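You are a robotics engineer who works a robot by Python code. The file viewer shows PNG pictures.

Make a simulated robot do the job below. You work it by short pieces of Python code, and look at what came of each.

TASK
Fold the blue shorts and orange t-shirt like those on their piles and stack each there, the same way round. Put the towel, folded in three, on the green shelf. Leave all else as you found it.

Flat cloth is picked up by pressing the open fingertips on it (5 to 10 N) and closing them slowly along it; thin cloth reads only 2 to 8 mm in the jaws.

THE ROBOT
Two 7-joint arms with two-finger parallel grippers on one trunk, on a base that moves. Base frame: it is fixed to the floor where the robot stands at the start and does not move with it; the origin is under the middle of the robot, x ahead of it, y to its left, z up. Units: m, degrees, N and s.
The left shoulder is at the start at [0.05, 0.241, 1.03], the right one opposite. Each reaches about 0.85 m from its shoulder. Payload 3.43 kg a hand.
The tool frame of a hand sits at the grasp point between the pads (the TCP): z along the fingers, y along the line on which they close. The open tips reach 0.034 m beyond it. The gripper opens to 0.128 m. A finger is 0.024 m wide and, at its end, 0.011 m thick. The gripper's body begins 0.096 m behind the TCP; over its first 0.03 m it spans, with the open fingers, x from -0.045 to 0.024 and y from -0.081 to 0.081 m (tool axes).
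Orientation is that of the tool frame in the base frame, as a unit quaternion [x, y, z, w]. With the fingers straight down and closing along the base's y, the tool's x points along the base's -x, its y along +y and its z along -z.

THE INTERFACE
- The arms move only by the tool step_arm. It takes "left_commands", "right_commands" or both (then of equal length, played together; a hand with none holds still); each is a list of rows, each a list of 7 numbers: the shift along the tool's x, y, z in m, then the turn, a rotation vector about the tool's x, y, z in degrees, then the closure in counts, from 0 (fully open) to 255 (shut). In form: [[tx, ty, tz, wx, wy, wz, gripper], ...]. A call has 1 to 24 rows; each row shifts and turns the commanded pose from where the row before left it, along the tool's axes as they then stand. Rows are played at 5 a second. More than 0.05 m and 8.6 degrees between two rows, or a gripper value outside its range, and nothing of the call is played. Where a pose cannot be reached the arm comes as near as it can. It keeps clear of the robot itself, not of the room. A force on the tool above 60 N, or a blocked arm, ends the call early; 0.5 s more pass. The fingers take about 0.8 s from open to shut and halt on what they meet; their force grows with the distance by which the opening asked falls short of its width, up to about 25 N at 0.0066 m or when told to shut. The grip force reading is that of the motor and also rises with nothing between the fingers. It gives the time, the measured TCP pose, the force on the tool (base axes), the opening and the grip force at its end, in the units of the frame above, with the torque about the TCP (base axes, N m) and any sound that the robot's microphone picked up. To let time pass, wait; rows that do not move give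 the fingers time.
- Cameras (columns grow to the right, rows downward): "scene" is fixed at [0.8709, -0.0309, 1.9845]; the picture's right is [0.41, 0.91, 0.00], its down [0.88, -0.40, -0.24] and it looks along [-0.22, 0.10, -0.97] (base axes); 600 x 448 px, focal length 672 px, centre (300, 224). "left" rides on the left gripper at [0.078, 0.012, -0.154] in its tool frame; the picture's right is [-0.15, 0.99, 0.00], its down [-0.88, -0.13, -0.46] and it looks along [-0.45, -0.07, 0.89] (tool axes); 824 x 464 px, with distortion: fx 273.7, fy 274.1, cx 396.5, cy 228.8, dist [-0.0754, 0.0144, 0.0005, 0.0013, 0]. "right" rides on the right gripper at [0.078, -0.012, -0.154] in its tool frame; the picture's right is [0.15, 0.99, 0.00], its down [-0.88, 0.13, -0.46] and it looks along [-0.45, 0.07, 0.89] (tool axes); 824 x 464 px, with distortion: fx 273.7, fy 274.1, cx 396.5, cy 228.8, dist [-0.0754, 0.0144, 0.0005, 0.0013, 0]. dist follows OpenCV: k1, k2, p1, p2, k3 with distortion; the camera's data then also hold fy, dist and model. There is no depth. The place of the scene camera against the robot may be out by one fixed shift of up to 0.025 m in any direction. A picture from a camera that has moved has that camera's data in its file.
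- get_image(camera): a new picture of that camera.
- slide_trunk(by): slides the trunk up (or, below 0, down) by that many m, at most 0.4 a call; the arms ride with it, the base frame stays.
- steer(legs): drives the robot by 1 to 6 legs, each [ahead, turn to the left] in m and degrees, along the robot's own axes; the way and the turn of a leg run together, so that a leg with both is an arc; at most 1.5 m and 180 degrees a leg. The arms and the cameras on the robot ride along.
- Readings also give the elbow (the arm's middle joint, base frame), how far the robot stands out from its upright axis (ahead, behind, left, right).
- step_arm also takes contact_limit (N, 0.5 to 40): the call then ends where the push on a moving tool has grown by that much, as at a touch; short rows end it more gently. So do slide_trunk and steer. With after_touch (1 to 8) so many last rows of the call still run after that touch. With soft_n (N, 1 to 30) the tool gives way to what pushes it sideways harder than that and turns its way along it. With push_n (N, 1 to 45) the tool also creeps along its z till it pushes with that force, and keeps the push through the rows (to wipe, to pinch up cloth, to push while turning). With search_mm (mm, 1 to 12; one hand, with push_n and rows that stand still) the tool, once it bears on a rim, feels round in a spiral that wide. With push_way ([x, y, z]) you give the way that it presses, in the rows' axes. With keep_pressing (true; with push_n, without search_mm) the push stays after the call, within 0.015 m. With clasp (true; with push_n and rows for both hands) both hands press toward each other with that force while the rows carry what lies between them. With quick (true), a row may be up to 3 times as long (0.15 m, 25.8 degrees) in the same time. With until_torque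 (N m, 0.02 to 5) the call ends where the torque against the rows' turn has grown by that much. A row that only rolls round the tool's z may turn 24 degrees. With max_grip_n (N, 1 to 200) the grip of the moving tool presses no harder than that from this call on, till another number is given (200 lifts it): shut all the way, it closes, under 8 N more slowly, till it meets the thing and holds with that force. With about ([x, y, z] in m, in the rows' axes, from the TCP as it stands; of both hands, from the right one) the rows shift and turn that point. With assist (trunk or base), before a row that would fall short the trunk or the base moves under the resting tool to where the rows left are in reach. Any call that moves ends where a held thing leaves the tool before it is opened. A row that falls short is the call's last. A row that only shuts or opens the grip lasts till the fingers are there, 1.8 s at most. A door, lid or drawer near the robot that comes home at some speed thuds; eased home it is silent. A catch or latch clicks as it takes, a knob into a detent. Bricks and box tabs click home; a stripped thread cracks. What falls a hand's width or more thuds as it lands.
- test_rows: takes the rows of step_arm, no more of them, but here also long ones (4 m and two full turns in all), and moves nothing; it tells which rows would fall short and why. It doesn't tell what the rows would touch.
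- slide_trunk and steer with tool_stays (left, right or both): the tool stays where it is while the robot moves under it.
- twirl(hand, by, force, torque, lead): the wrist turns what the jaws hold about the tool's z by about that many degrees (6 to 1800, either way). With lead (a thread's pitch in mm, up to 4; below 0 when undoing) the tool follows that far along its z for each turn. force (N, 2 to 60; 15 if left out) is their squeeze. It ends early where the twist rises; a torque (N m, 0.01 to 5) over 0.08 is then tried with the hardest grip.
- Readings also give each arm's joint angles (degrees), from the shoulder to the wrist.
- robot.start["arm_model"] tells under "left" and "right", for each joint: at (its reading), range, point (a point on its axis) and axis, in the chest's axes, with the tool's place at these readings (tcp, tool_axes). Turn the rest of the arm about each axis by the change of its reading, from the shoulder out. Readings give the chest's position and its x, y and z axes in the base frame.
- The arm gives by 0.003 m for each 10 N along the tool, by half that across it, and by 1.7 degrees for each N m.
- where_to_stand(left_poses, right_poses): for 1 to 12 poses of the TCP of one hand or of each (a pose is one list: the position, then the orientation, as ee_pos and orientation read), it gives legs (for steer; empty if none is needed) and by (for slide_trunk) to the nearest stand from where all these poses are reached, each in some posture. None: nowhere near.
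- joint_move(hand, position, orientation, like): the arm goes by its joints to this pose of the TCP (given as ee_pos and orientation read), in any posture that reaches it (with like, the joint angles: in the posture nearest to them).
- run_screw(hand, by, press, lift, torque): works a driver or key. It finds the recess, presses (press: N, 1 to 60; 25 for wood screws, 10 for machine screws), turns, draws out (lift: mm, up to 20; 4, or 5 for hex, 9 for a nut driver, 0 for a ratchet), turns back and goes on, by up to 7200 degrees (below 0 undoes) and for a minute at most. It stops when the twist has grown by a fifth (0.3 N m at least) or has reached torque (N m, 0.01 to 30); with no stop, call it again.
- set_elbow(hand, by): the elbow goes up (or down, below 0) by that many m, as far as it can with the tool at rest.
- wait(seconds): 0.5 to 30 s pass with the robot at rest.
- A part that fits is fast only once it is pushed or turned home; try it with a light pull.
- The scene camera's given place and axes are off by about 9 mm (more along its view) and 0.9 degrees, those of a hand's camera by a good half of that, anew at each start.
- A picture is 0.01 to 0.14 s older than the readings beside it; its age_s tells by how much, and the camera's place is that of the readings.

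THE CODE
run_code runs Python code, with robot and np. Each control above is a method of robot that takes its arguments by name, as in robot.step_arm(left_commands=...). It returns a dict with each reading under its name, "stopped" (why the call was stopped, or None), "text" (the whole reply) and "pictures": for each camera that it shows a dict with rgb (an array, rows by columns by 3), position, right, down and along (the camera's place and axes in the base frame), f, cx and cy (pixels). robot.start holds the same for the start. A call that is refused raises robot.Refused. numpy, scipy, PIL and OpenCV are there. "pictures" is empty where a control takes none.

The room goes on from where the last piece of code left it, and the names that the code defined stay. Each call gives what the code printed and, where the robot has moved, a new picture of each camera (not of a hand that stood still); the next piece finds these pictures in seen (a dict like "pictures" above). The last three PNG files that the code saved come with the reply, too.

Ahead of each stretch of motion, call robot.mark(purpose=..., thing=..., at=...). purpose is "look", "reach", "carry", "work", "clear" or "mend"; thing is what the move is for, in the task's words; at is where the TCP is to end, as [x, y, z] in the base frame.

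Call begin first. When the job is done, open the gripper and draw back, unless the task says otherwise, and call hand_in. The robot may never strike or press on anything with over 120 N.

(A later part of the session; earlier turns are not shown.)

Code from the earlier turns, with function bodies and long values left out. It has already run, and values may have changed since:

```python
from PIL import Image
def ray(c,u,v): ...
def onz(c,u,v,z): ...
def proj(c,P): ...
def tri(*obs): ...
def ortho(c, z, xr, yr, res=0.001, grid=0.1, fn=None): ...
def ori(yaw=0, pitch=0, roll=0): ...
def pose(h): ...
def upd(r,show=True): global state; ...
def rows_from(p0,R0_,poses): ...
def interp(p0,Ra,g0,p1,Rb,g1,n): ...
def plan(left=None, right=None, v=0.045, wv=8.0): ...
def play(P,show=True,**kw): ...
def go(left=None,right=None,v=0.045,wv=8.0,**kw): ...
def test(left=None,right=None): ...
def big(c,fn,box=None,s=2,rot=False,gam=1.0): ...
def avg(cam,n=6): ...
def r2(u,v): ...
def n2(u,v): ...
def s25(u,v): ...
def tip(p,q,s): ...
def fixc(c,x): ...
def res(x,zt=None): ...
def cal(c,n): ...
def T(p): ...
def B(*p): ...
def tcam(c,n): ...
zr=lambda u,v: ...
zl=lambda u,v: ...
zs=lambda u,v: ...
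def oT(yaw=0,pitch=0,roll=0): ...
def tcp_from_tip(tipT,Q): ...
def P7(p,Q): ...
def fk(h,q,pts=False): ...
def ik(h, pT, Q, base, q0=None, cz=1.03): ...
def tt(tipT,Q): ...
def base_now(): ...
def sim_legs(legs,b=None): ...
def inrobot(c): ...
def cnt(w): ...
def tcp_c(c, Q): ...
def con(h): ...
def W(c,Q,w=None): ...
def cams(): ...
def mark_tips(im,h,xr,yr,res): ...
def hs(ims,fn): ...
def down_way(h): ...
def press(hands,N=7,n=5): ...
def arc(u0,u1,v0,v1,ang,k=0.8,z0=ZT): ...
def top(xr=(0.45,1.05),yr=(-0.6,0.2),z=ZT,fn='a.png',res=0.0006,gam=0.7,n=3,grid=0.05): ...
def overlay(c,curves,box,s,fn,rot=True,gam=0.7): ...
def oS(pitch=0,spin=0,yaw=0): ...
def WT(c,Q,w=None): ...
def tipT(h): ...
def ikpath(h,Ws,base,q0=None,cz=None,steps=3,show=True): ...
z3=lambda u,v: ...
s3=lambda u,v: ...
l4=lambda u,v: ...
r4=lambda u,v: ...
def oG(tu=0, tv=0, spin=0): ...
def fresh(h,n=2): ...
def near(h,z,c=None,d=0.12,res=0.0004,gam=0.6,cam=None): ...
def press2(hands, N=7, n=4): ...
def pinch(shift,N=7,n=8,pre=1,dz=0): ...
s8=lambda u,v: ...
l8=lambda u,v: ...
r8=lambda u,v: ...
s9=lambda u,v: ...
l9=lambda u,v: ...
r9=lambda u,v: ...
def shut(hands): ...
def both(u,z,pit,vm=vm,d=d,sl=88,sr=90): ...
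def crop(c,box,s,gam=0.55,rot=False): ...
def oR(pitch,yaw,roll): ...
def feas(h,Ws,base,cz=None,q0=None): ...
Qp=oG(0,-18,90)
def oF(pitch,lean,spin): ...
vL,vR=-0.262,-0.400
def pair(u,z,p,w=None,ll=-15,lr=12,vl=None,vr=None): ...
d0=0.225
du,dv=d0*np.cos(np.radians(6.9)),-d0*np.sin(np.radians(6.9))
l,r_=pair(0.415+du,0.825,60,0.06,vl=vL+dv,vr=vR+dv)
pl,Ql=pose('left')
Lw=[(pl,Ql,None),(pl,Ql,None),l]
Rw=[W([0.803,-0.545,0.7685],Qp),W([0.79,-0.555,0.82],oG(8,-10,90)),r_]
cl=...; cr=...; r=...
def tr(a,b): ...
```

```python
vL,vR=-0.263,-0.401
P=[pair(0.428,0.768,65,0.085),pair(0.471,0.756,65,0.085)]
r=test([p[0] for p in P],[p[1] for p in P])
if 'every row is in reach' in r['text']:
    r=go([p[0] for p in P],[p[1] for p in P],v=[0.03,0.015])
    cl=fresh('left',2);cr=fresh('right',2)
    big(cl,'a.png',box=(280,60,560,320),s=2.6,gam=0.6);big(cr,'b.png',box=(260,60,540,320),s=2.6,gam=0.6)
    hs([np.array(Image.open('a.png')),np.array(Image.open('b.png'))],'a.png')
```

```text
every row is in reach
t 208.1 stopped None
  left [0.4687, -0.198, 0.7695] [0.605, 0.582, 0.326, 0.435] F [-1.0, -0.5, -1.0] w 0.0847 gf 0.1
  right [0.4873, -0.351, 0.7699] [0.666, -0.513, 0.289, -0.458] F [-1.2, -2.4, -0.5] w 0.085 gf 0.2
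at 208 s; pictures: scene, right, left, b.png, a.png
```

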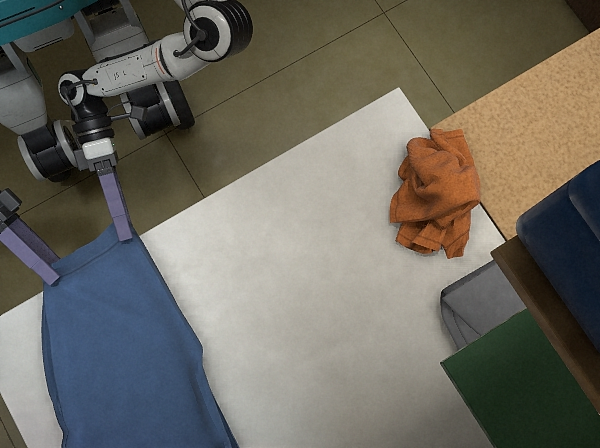

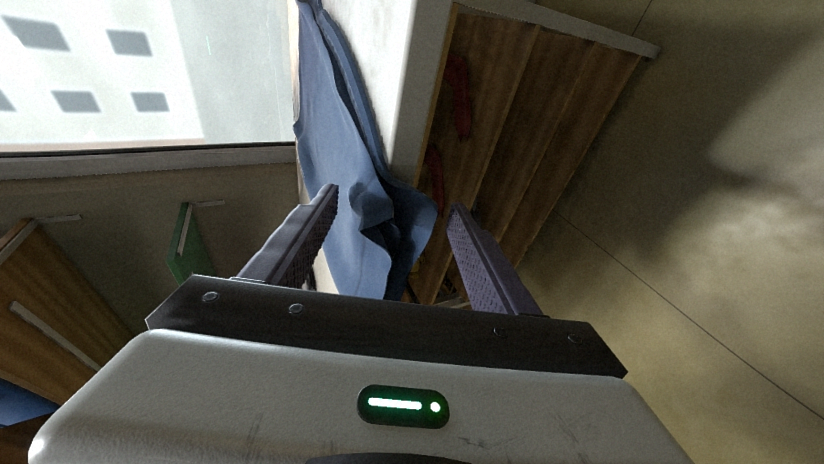

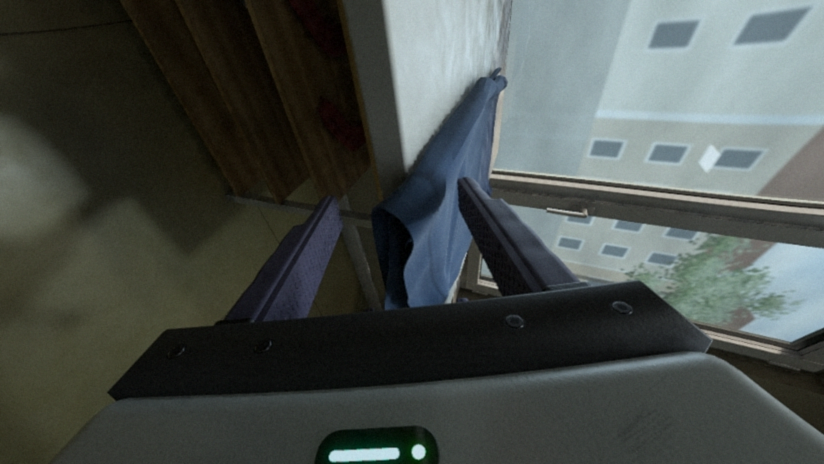

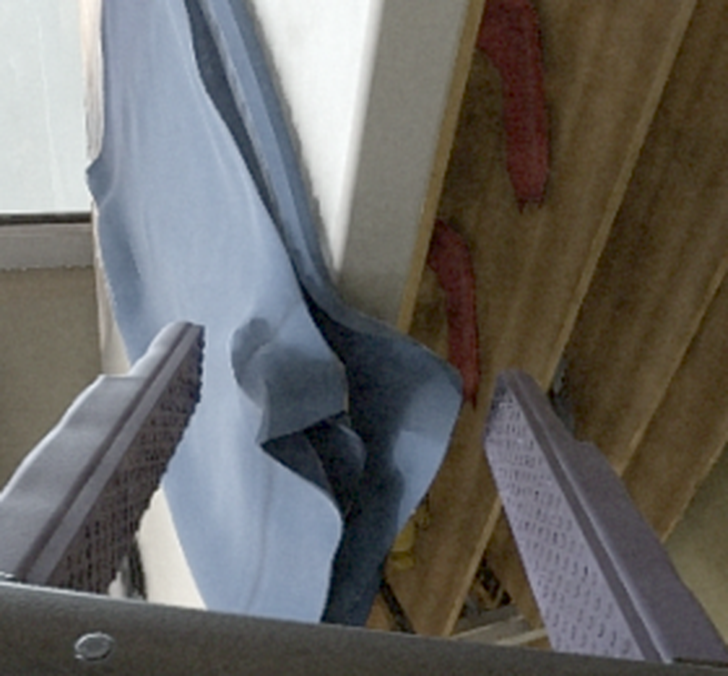

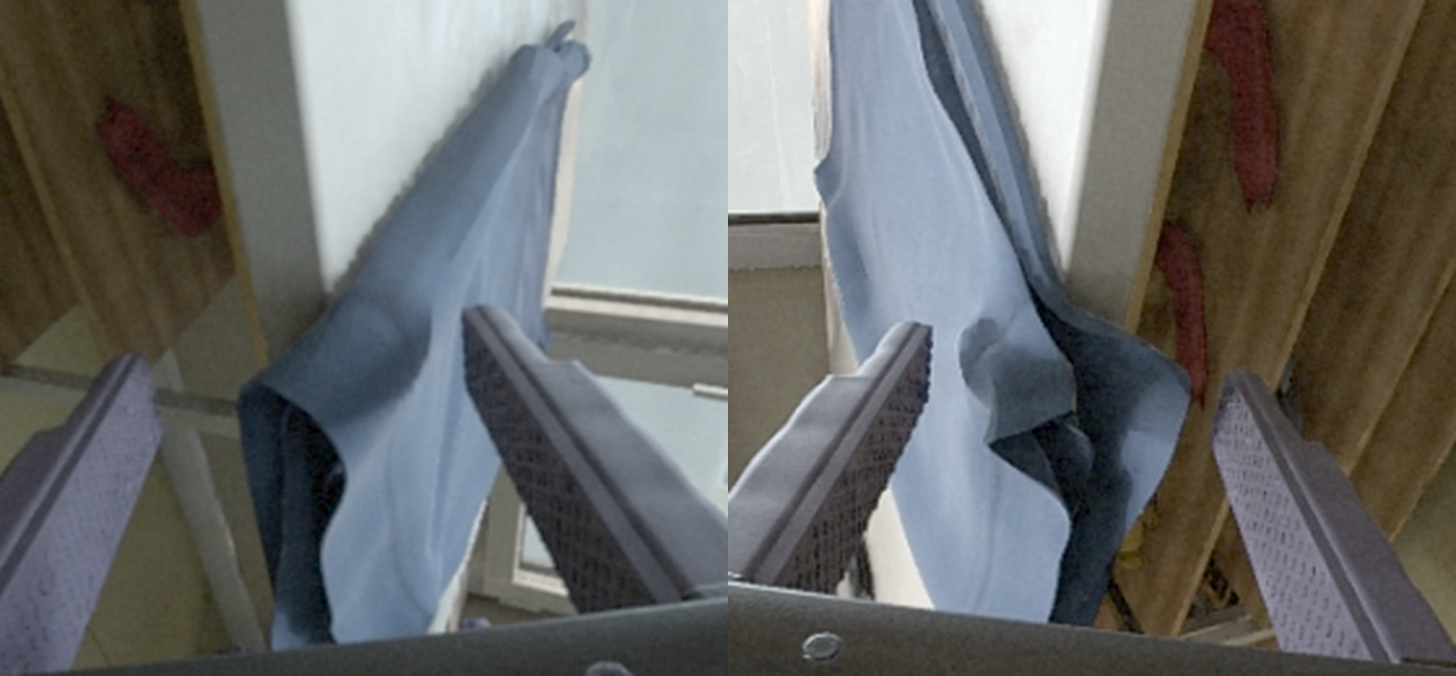

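```python
vL=-0.266
P=[pair(0.475,0.762,65,0.04),pair(0.476,0.767,65,0.0),pair(0.476,0.770,65,0.0)]
r=go([p[0] for p in P],[p[1] for p in P],v=[0.003,0.0018,0.001])
print(tipT('left'),tipT('right'))
cl=fresh('left',2);cr=fresh('right',2)
big(cl,'a.png',box=(280,60,560,320),s=2.6,gam=0.6);big(cr,'b.png',box=(260,60,540,320),s=2.6,gam=0.6)
hs([np.array(Image.open('a.png')),np.array(Image.open('b.png'))],'a.png')
```

```text
t 210.4 stopped None
  left [0.4741, -0.2009, 0.7843] [0.607, 0.579, 0.327, 0.435] F [-0.5, -2.1, -1.6] w 0.0061 gf 12.0
  right [0.4931, -0.3496, 0.7845] [0.666, -0.513, 0.286, -0.459] F [-3.9, -2.3, -0.5] w 0.0051 gf 25.1
[ 0.4757 -0.2663  0.7704] [ 0.4766 -0.4002  0.7704]
at 211 s; pictures: scene, right, left, b.png, a.png
```

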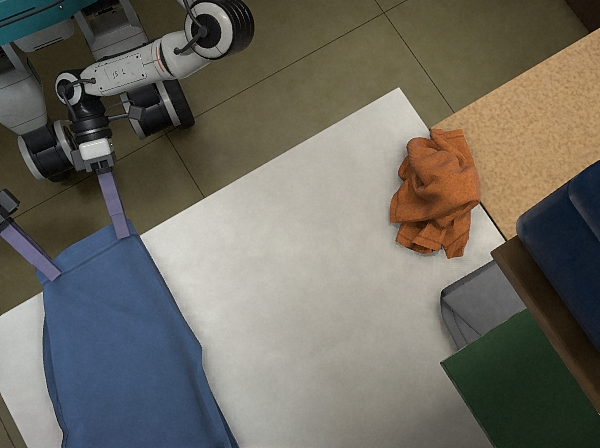

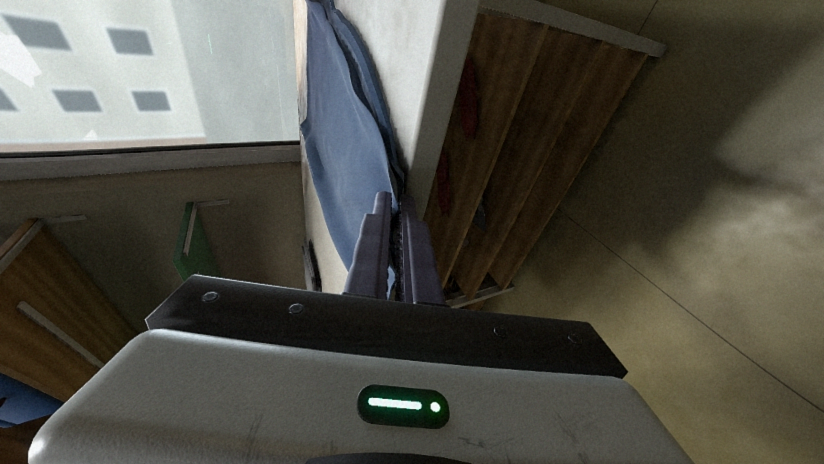

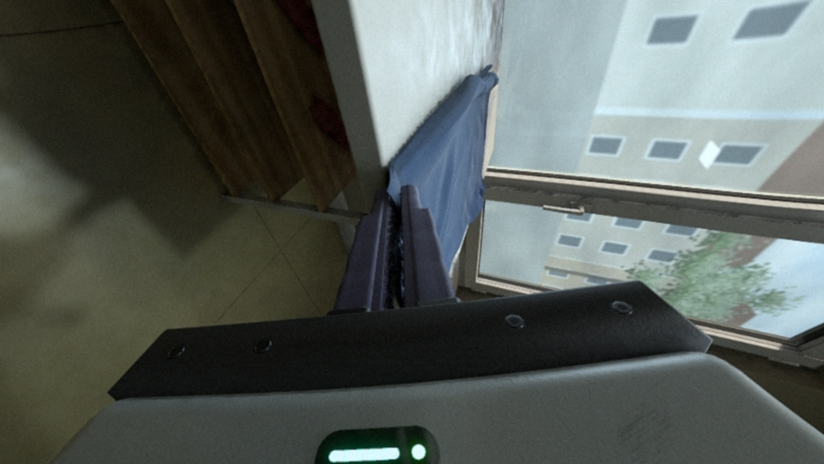

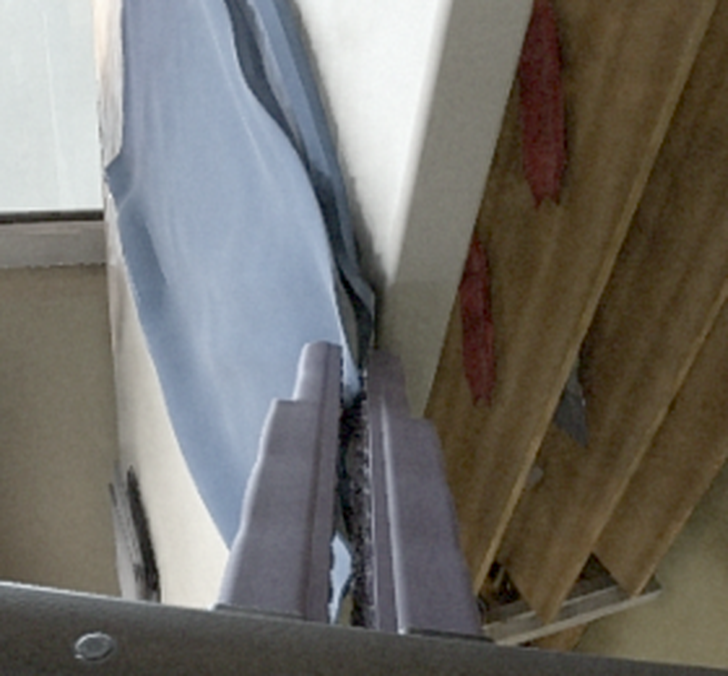

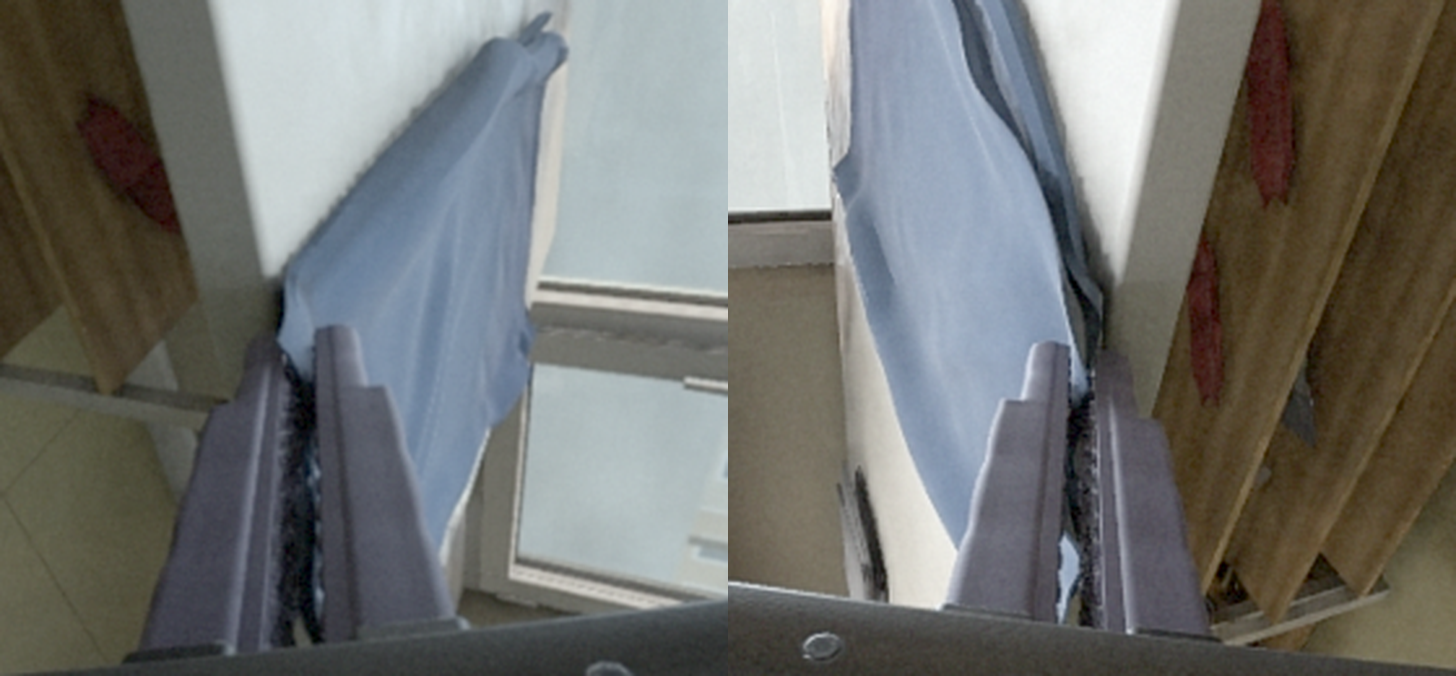

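```python
vL,vR=-0.265,-0.401
P=[pair(0.445,0.80,62),pair(0.42,0.89,42),pair(0.405,0.975,22)]
r=test([p[0] for p in P],[p[1] for p in P])
if 'every row is in reach' in r['text']:
    robot.mark(purpose='work',thing='blue shorts: cross fold',at=list(map(float,B(0.70,-0.33,0.81))))
    r=go([p[0] for p in P],[p[1] for p in P],v=0.025,wv=6)
    print(tipT('left'),tipT('right'))
    top((0.3,0.9),(-0.62,-0.1),z=0.77,fn='a.png',res=0.0007)
    cl=fresh('left',2);cr=fresh('right',2)
    big(cl,'b.png',s=1.3,gam=0.7);big(cr,'c.png',s=1.3,gam=0.7)
```

```text
every row is in reach
t 213.2 stopped None
  left [0.4211, -0.206, 1.0054] [0.664, 0.713, 0.057, 0.22] F [-0.7, -0.1, -2.1] w 0.0054 gf 24.4
  right [0.4392, -0.3577, 1.0053] [0.744, -0.631, 0.051, -0.211] F [-1.1, 0.6, -2.5] w 0.0051 gf 24.6
[ 0.4049 -0.2648  0.9749] [ 0.4046 -0.4018  0.9745]
at 214 s; pictures: scene, right, left, a.png, b.png, c.png
```

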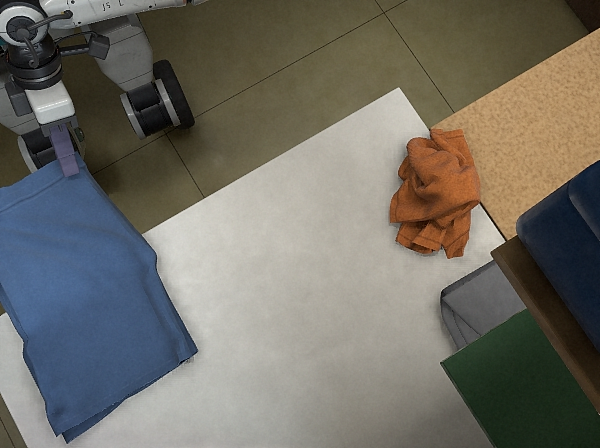

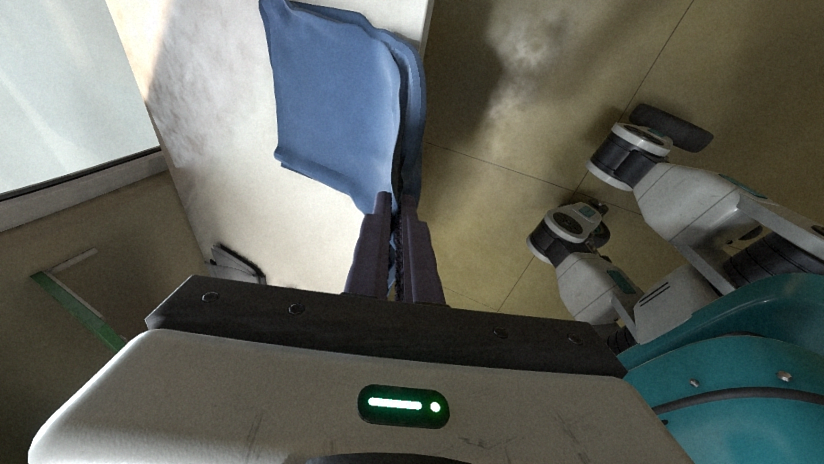

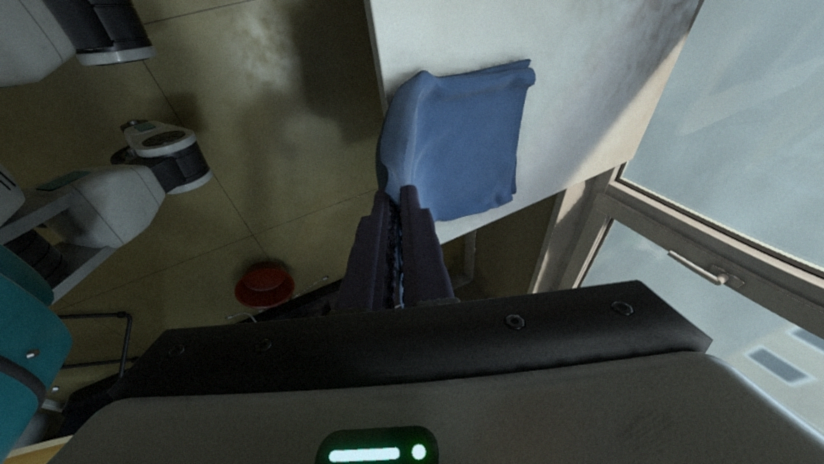

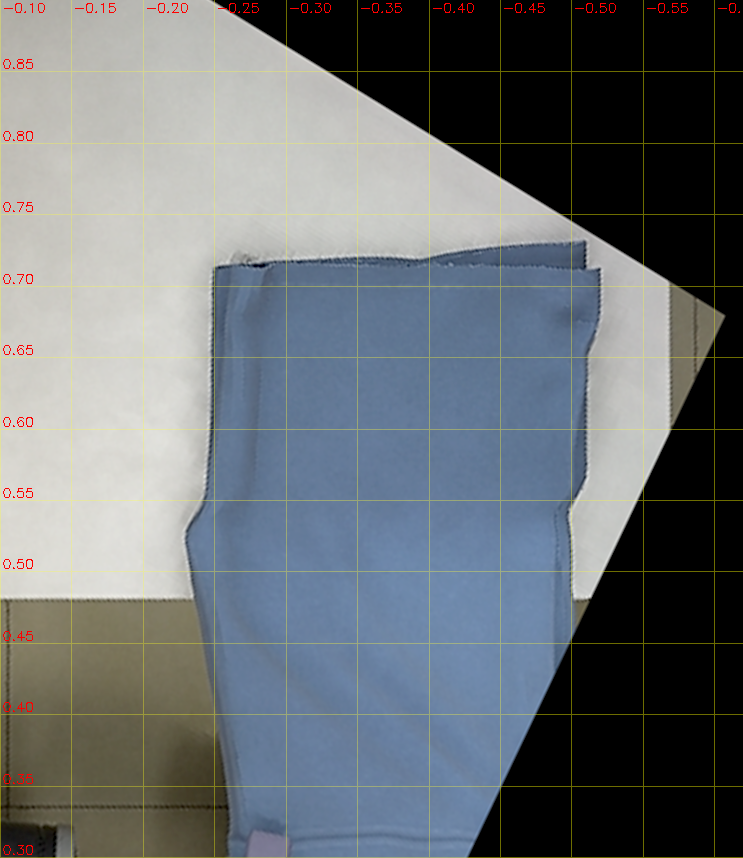

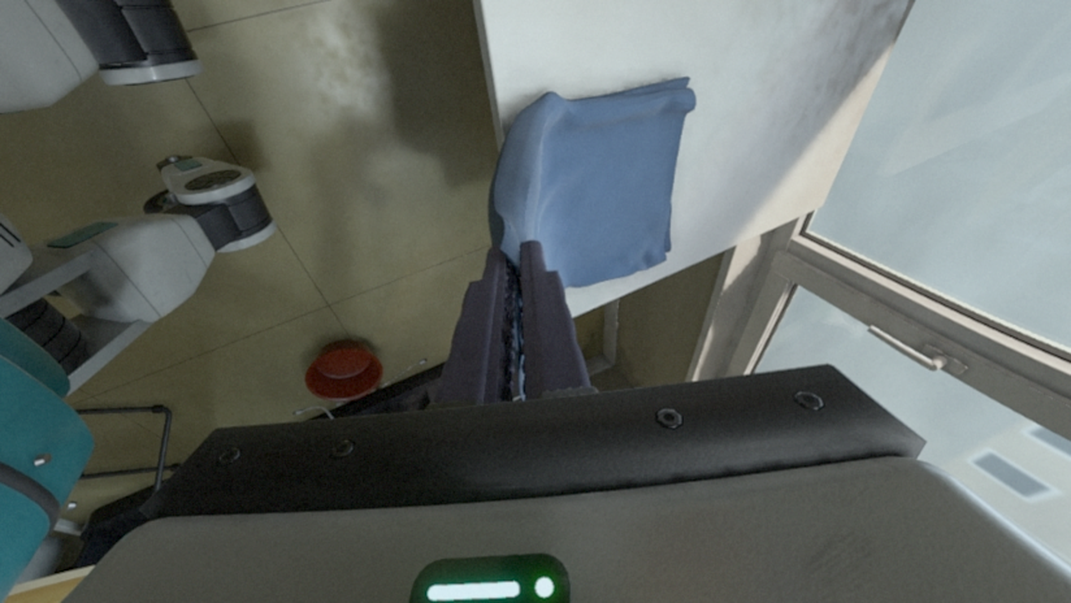

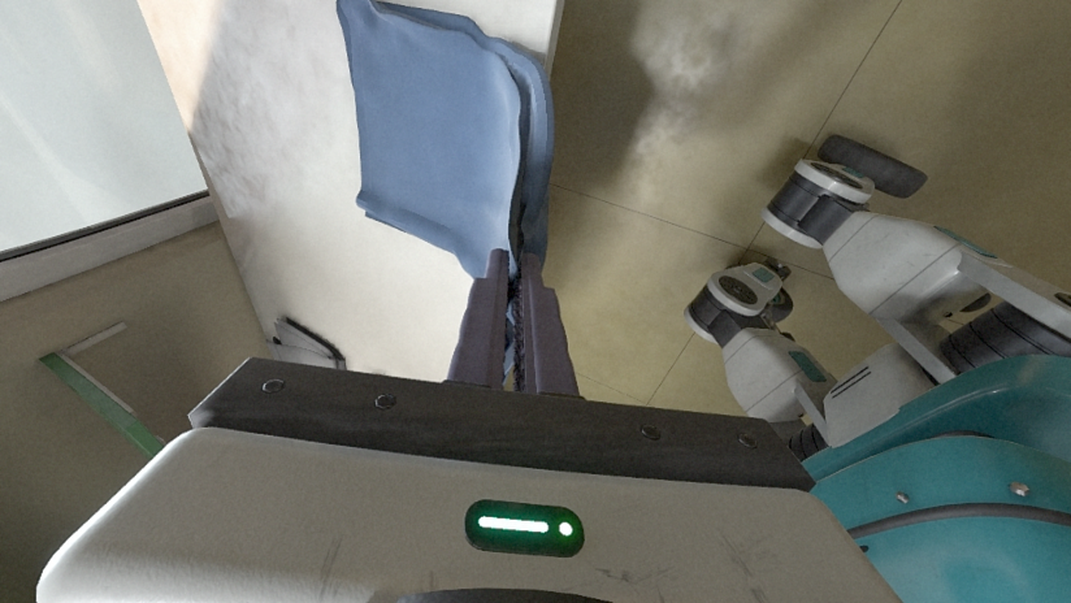

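```python
P=[pair(0.365,1.03,22)]
r=test([p[0] for p in P],[p[1] for p in P])
if 'every row is in reach' in r['text']:
    r=go([p[0] for p in P],[p[1] for p in P],v=0.02,wv=6)
    print(tipT('left'),tipT('right'))
    top((0.3,0.9),(-0.62,-0.1),z=0.77,fn='a.png',res=0.0007)
```

```text
every row is in reach
t 215.5 stopped None
  left [0.3816, -0.2103, 1.06] [0.663, 0.713, 0.054, 0.223] F [-0.3, -0.9, -1.4] w 0.0054 gf 25.3
  right [0.4003, -0.3616, 1.061] [0.744, -0.633, 0.048, -0.208] F [-0.7, -0.5, -0.9] w 0.0051 gf 25.2
[ 0.3652 -0.2645  1.0296] [ 0.3653 -0.4009  1.0301]
at 216 s; pictures: scene, right, left, a.png
```

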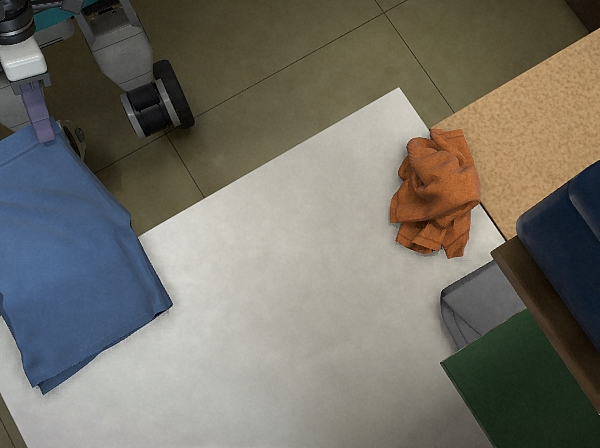

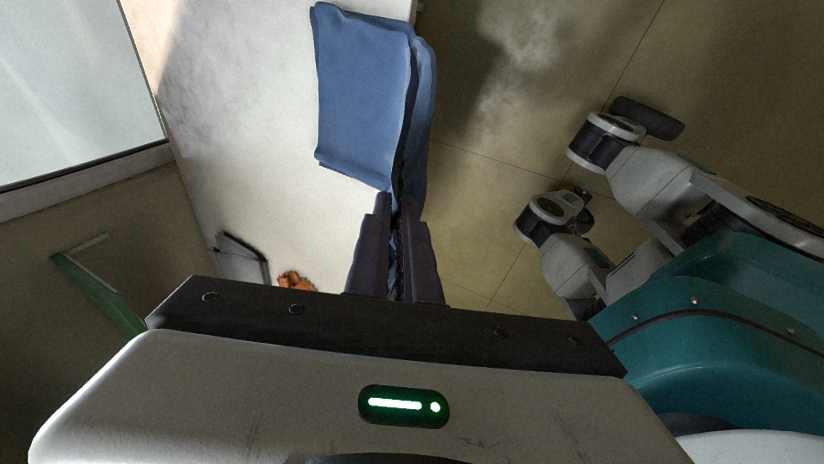

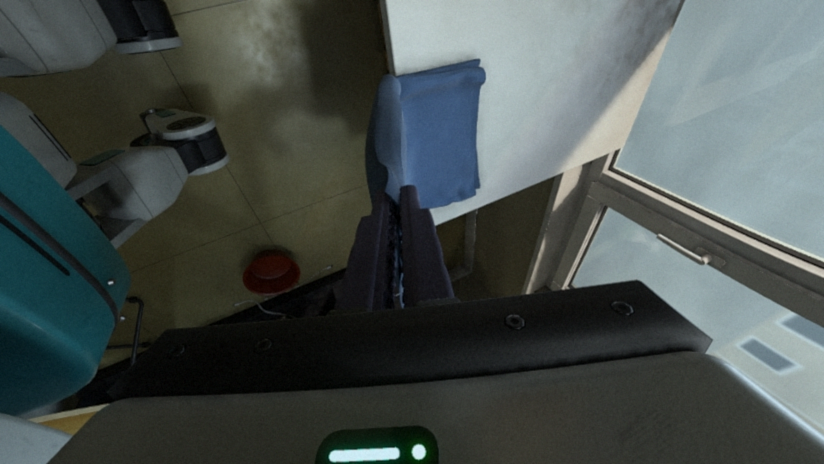

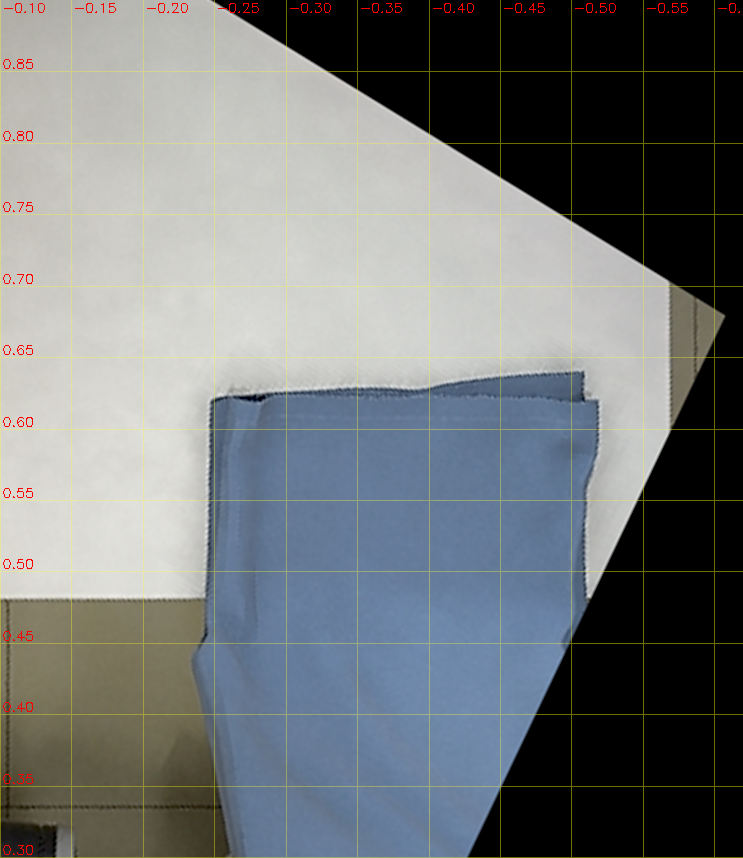

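```python
vL,vR=-0.259,-0.395
P=[pair(0.44,1.005,12),pair(0.535,0.97,-2)]
r=test([p[0] for p in P],[p[1] for p in P])
if 'every row is in reach' in r['text']:
    r=go([p[0] for p in P],[p[1] for p in P],v=0.02,wv=6)
    print(tipT('left'),tipT('right'))
    top((0.3,0.9),(-0.62,-0.1),z=0.77,fn='a.png',res=0.0007)
    b1=tuple(sim_legs([[0.265,0]]));print(b1)
    P1=[pair(0.535,0.97,-2),pair(0.62,0.90,-20),pair(0.665,0.785,-40)]
    for i,h in enumerate(('left','right')): ikpath(h,[p[i] for p in P1],b1)
```

```text
every row is in reach
t 218.7 stopped None
  left [0.5625, -0.1836, 1.0037] [0.654, 0.745, -0.094, 0.088] F [-0.1, -0.8, -1.8] w 0.0054 gf 24.9
  right [0.5812, -0.3335, 1.0028] [0.744, -0.659, -0.09, -0.059] F [-0.8, -1.7, -0.5] w 0.0051 gf 25.4
[ 0.535  -0.2598  0.9708] [ 0.5349 -0.395   0.9696]
(np.float64(0.238), np.float64(-0.242), np.float64(-7.0))
left [ 0.536 -0.25   1.003] [ 97.  31. -75. 127. 104. -86.  16.] 0.0 0.0 [0.61 0.1  1.17] [ 0.54 -0.19  1.23]
left [ 0.631 -0.25   0.931] [ 84.  29. -79.  98. 109. -88. -12.] 0.0 0.0 [0.61 0.09 1.1 ] [ 0.71 -0.19  1.15]
left [ 0.686 -0.25   0.81 ] [ 72.  14. -83.  52. 113. -98. -39.] 0.0 0.0 [0.61 0.01 1.04] [ 0.83 -0.19  0.98]
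right [ 0.536 -0.402  1.003] [ 99.  48. -77. 127. 112. -90. -14.] 0.0 0.0 [ 0.45 -0.73  1.17] [ 0.54 -0.45  1.23]
right [ 0.631 -0.402  0.931] [ 89.  33. -85.  92. 112. -97. -34.] 0.0 0.0 [ 0.51 -0.67  1.13] [ 0.71 -0.45  1.15]
right [ 0.686 -0.402  0.81 ] [  76.    6.  -92.   34.  111. -109.  -63.] 0.0 0.0 [ 0.56 -0.54  1.06] [ 0.83 -0.45  0.99]
at 219 s; pictures: scene, right, left, a.png
```

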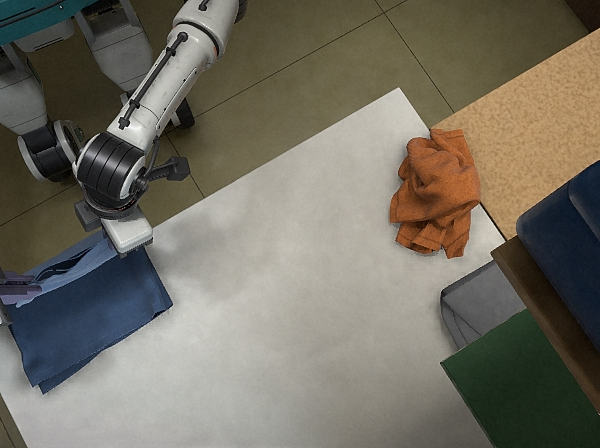

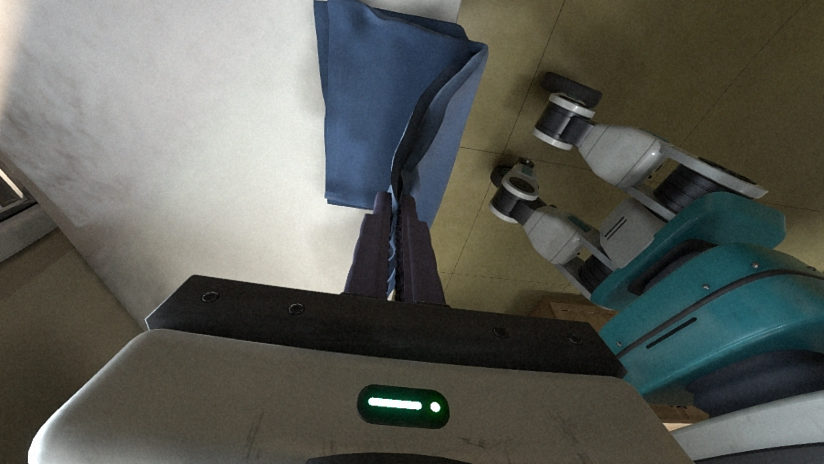

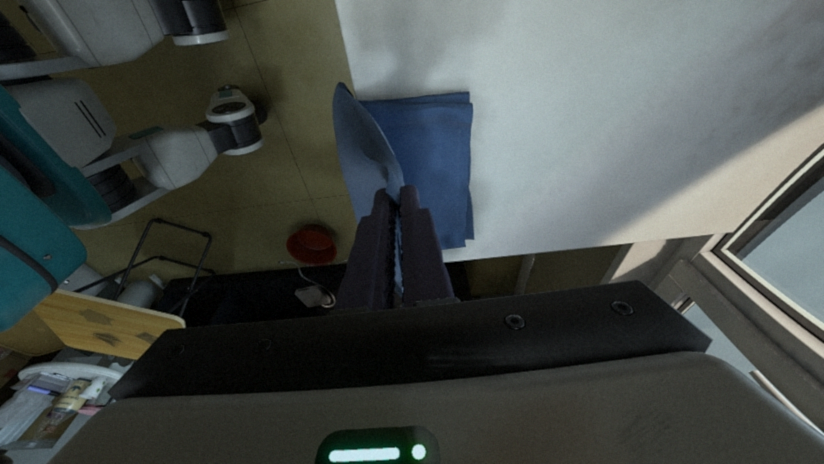

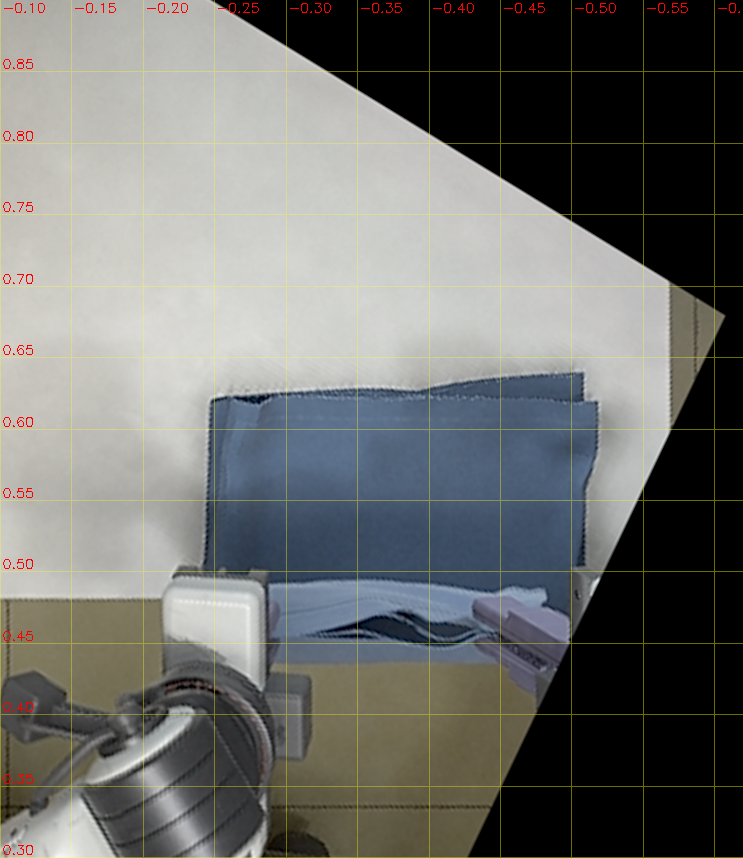

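```python
r=upd(robot.steer(legs=[[0.245,0]],tool_stays='both'))
print(base_now(),tipT('left'),tipT('right'))
P=[pair(0.615,0.90,-18),pair(0.652,0.815,-33)]
r=test([p[0] for p in P],[p[1] for p in P])
if 'every row is in reach' in r['text']:
    r=go([p[0] for p in P],[p[1] for p in P],v=0.02,wv=6)
    print(tipT('left'),tipT('right'))
    top((0.3,0.9),(-0.62,-0.1),z=0.77,fn='a.png',res=0.0007)
    cl=fresh('left',2);cr=fresh('right',2)
    big(cl,'b.png',s=1.3,gam=0.7);big(cr,'c.png',s=1.3,gam=0.7)
```

```text
t 225.4 stopped None
  left [0.559, -0.1825, 1.0039] [0.654, 0.745, -0.095, 0.088] F [0.6, -0.2, -2.4] w 0.0054 gf 24.7
  right [0.5777, -0.3329, 1.0034] [0.744, -0.659, -0.091, -0.056] F [-0.8, -1.1, -1.7] w 0.0051 gf 24.8
(np.float64(0.217), np.float64(-0.24), -6.9) [ 0.5316 -0.2583  0.971 ] [ 0.5313 -0.3941  0.9702]
every row is in reach
t 228.2 stopped None
  left [0.6949, -0.166, 0.8427] [0.604, 0.736, -0.293, -0.09] F [0.7, 1.5, -1.7] w 0.0054 gf 24.7
  right [0.7142, -0.3164, 0.8435] [0.696, -0.652, -0.262, 0.145] F [0.8, 0.4, -0.9] w 0.0051 gf 25.2
[ 0.6516 -0.2588  0.8151] [ 0.6519 -0.3945  0.8156]
at 228 s; pictures: scene, right, left, a.png, b.png, c.png
```

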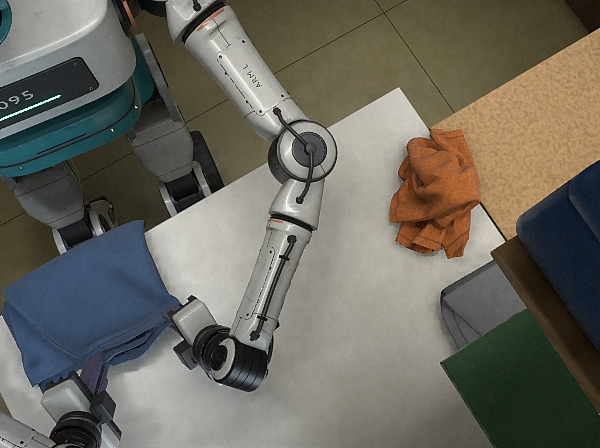

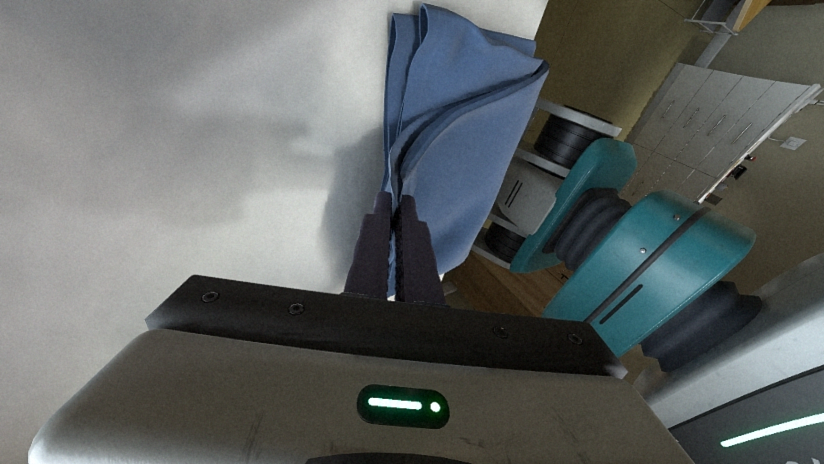

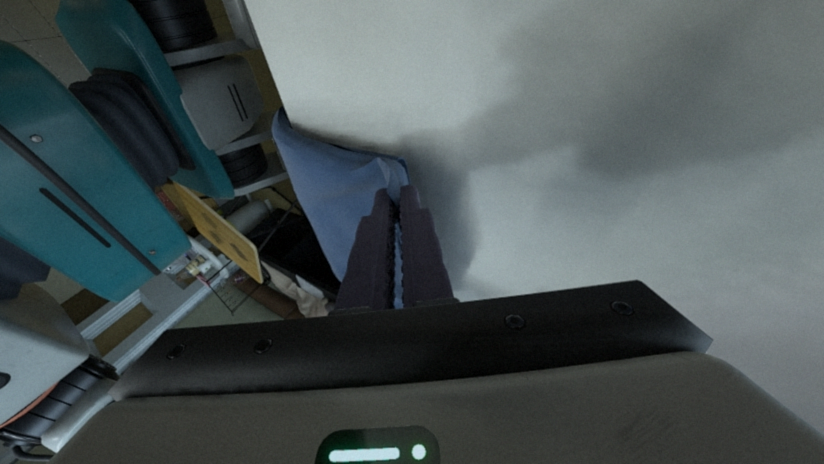

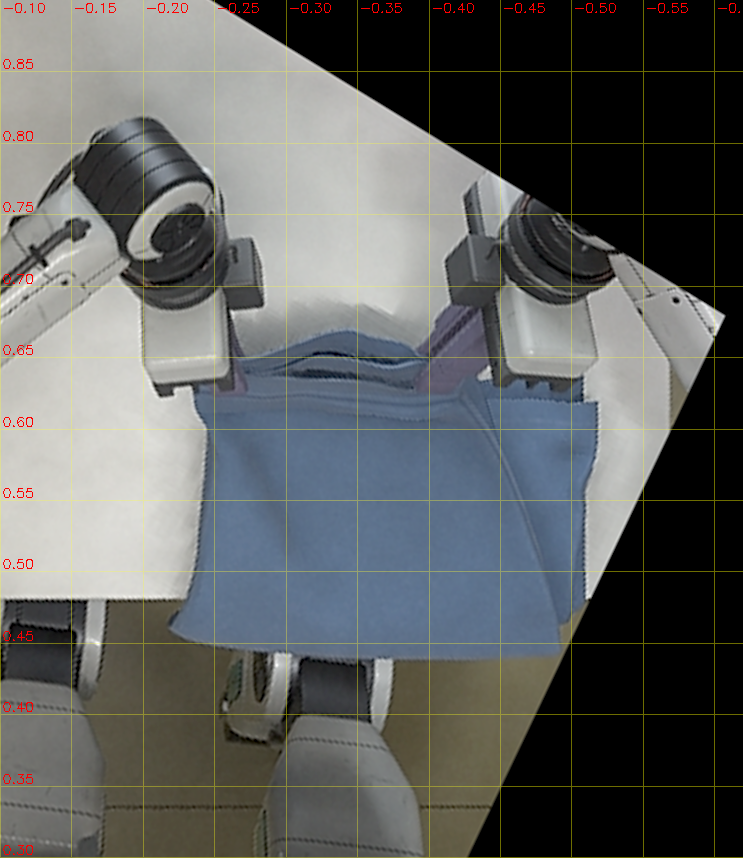

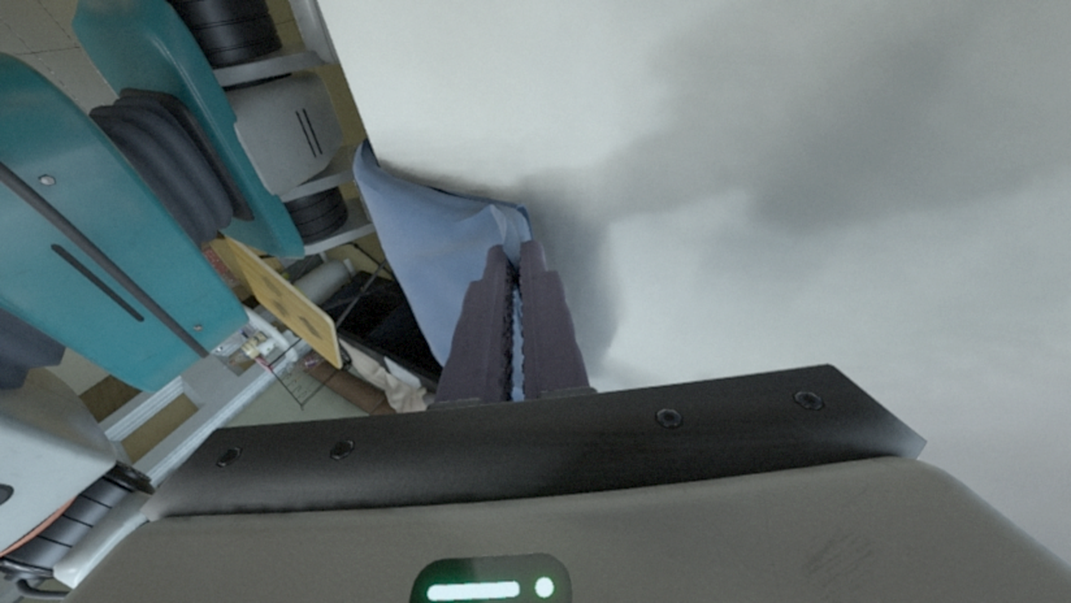

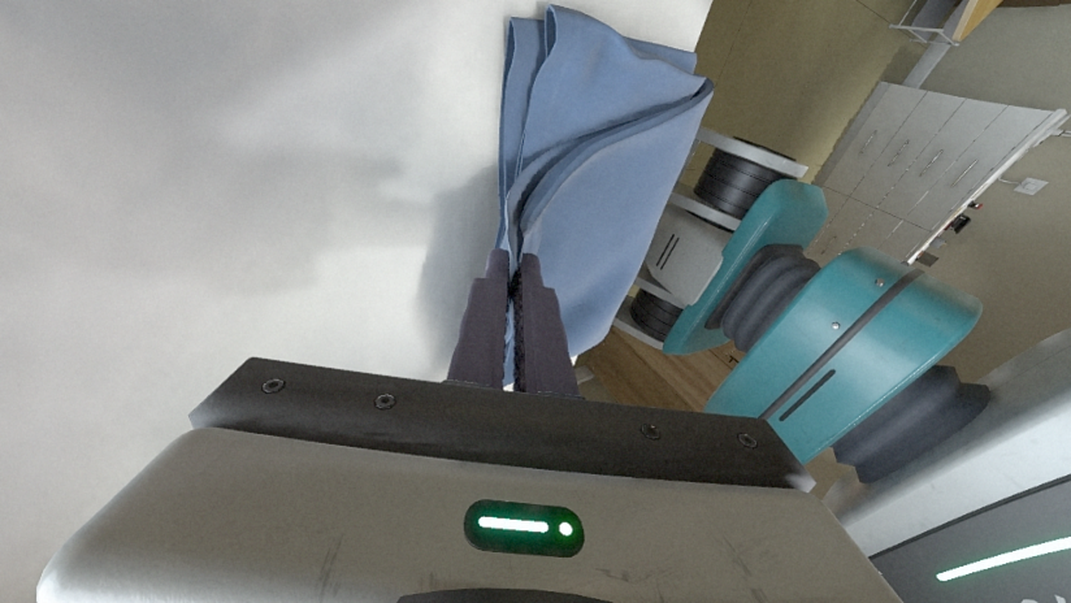

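```python
P=[pair(0.660,0.787,-37)]
P2=[pair(0.664,0.790,-37,0.02),pair(0.705,0.812,-25,0.035),pair(0.70,0.87,5,0.05)]
r=test([p[0] for p in P+P2],[p[1] for p in P+P2])
if 'every row is in reach' in r['text']:
    r=go([p[0] for p in P],[p[1] for p in P],v=0.012,wv=6)
    robot.mark(purpose='clear',thing='blue shorts',at=list(map(float,B(0.70,-0.33,0.90))))
    r=go([p[0] for p in P2],[p[1] for p in P2],v=[0.0015,0.012,0.03],wv=8)
    print(tipT('left'),tipT('right'))
    top((0.3,0.9),(-0.62,-0.1),z=0.77,fn='a.png',res=0.0007)
    cl=fresh('left',2);cr=fresh('right',2)
    big(cl,'b.png',s=1.3,gam=0.7);big(cr,'c.png',s=1.3,gam=0.7)
```

```text
every row is in reach
t 229.5 stopped None
  left [0.7055, -0.1656, 0.8135] [0.589, 0.734, -0.318, -0.117] F [1.4, 2.4, -0.9] w 0.0054 gf 24.6
  right [0.7241, -0.3162, 0.8132] [0.685, -0.65, -0.281, 0.172] F [2.6, 0.8, -0.4] w 0.0051 gf 25.3
t 232.9 stopped None
  left [0.723, -0.1619, 0.9026] [0.663, 0.736, -0.055, 0.126] F [0.1, 0.4, -0.9] w 0.0496 gf 0.0
  right [0.7412, -0.3139, 0.903] [0.744, -0.658, -0.052, -0.102] F [1.2, 0.4, -1.1] w 0.0503 gf 0.1
[ 0.7005 -0.2581  0.8699] [ 0.7    -0.3952  0.8699]
at 233 s; pictures: scene, right, left, a.png, b.png, c.png
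```

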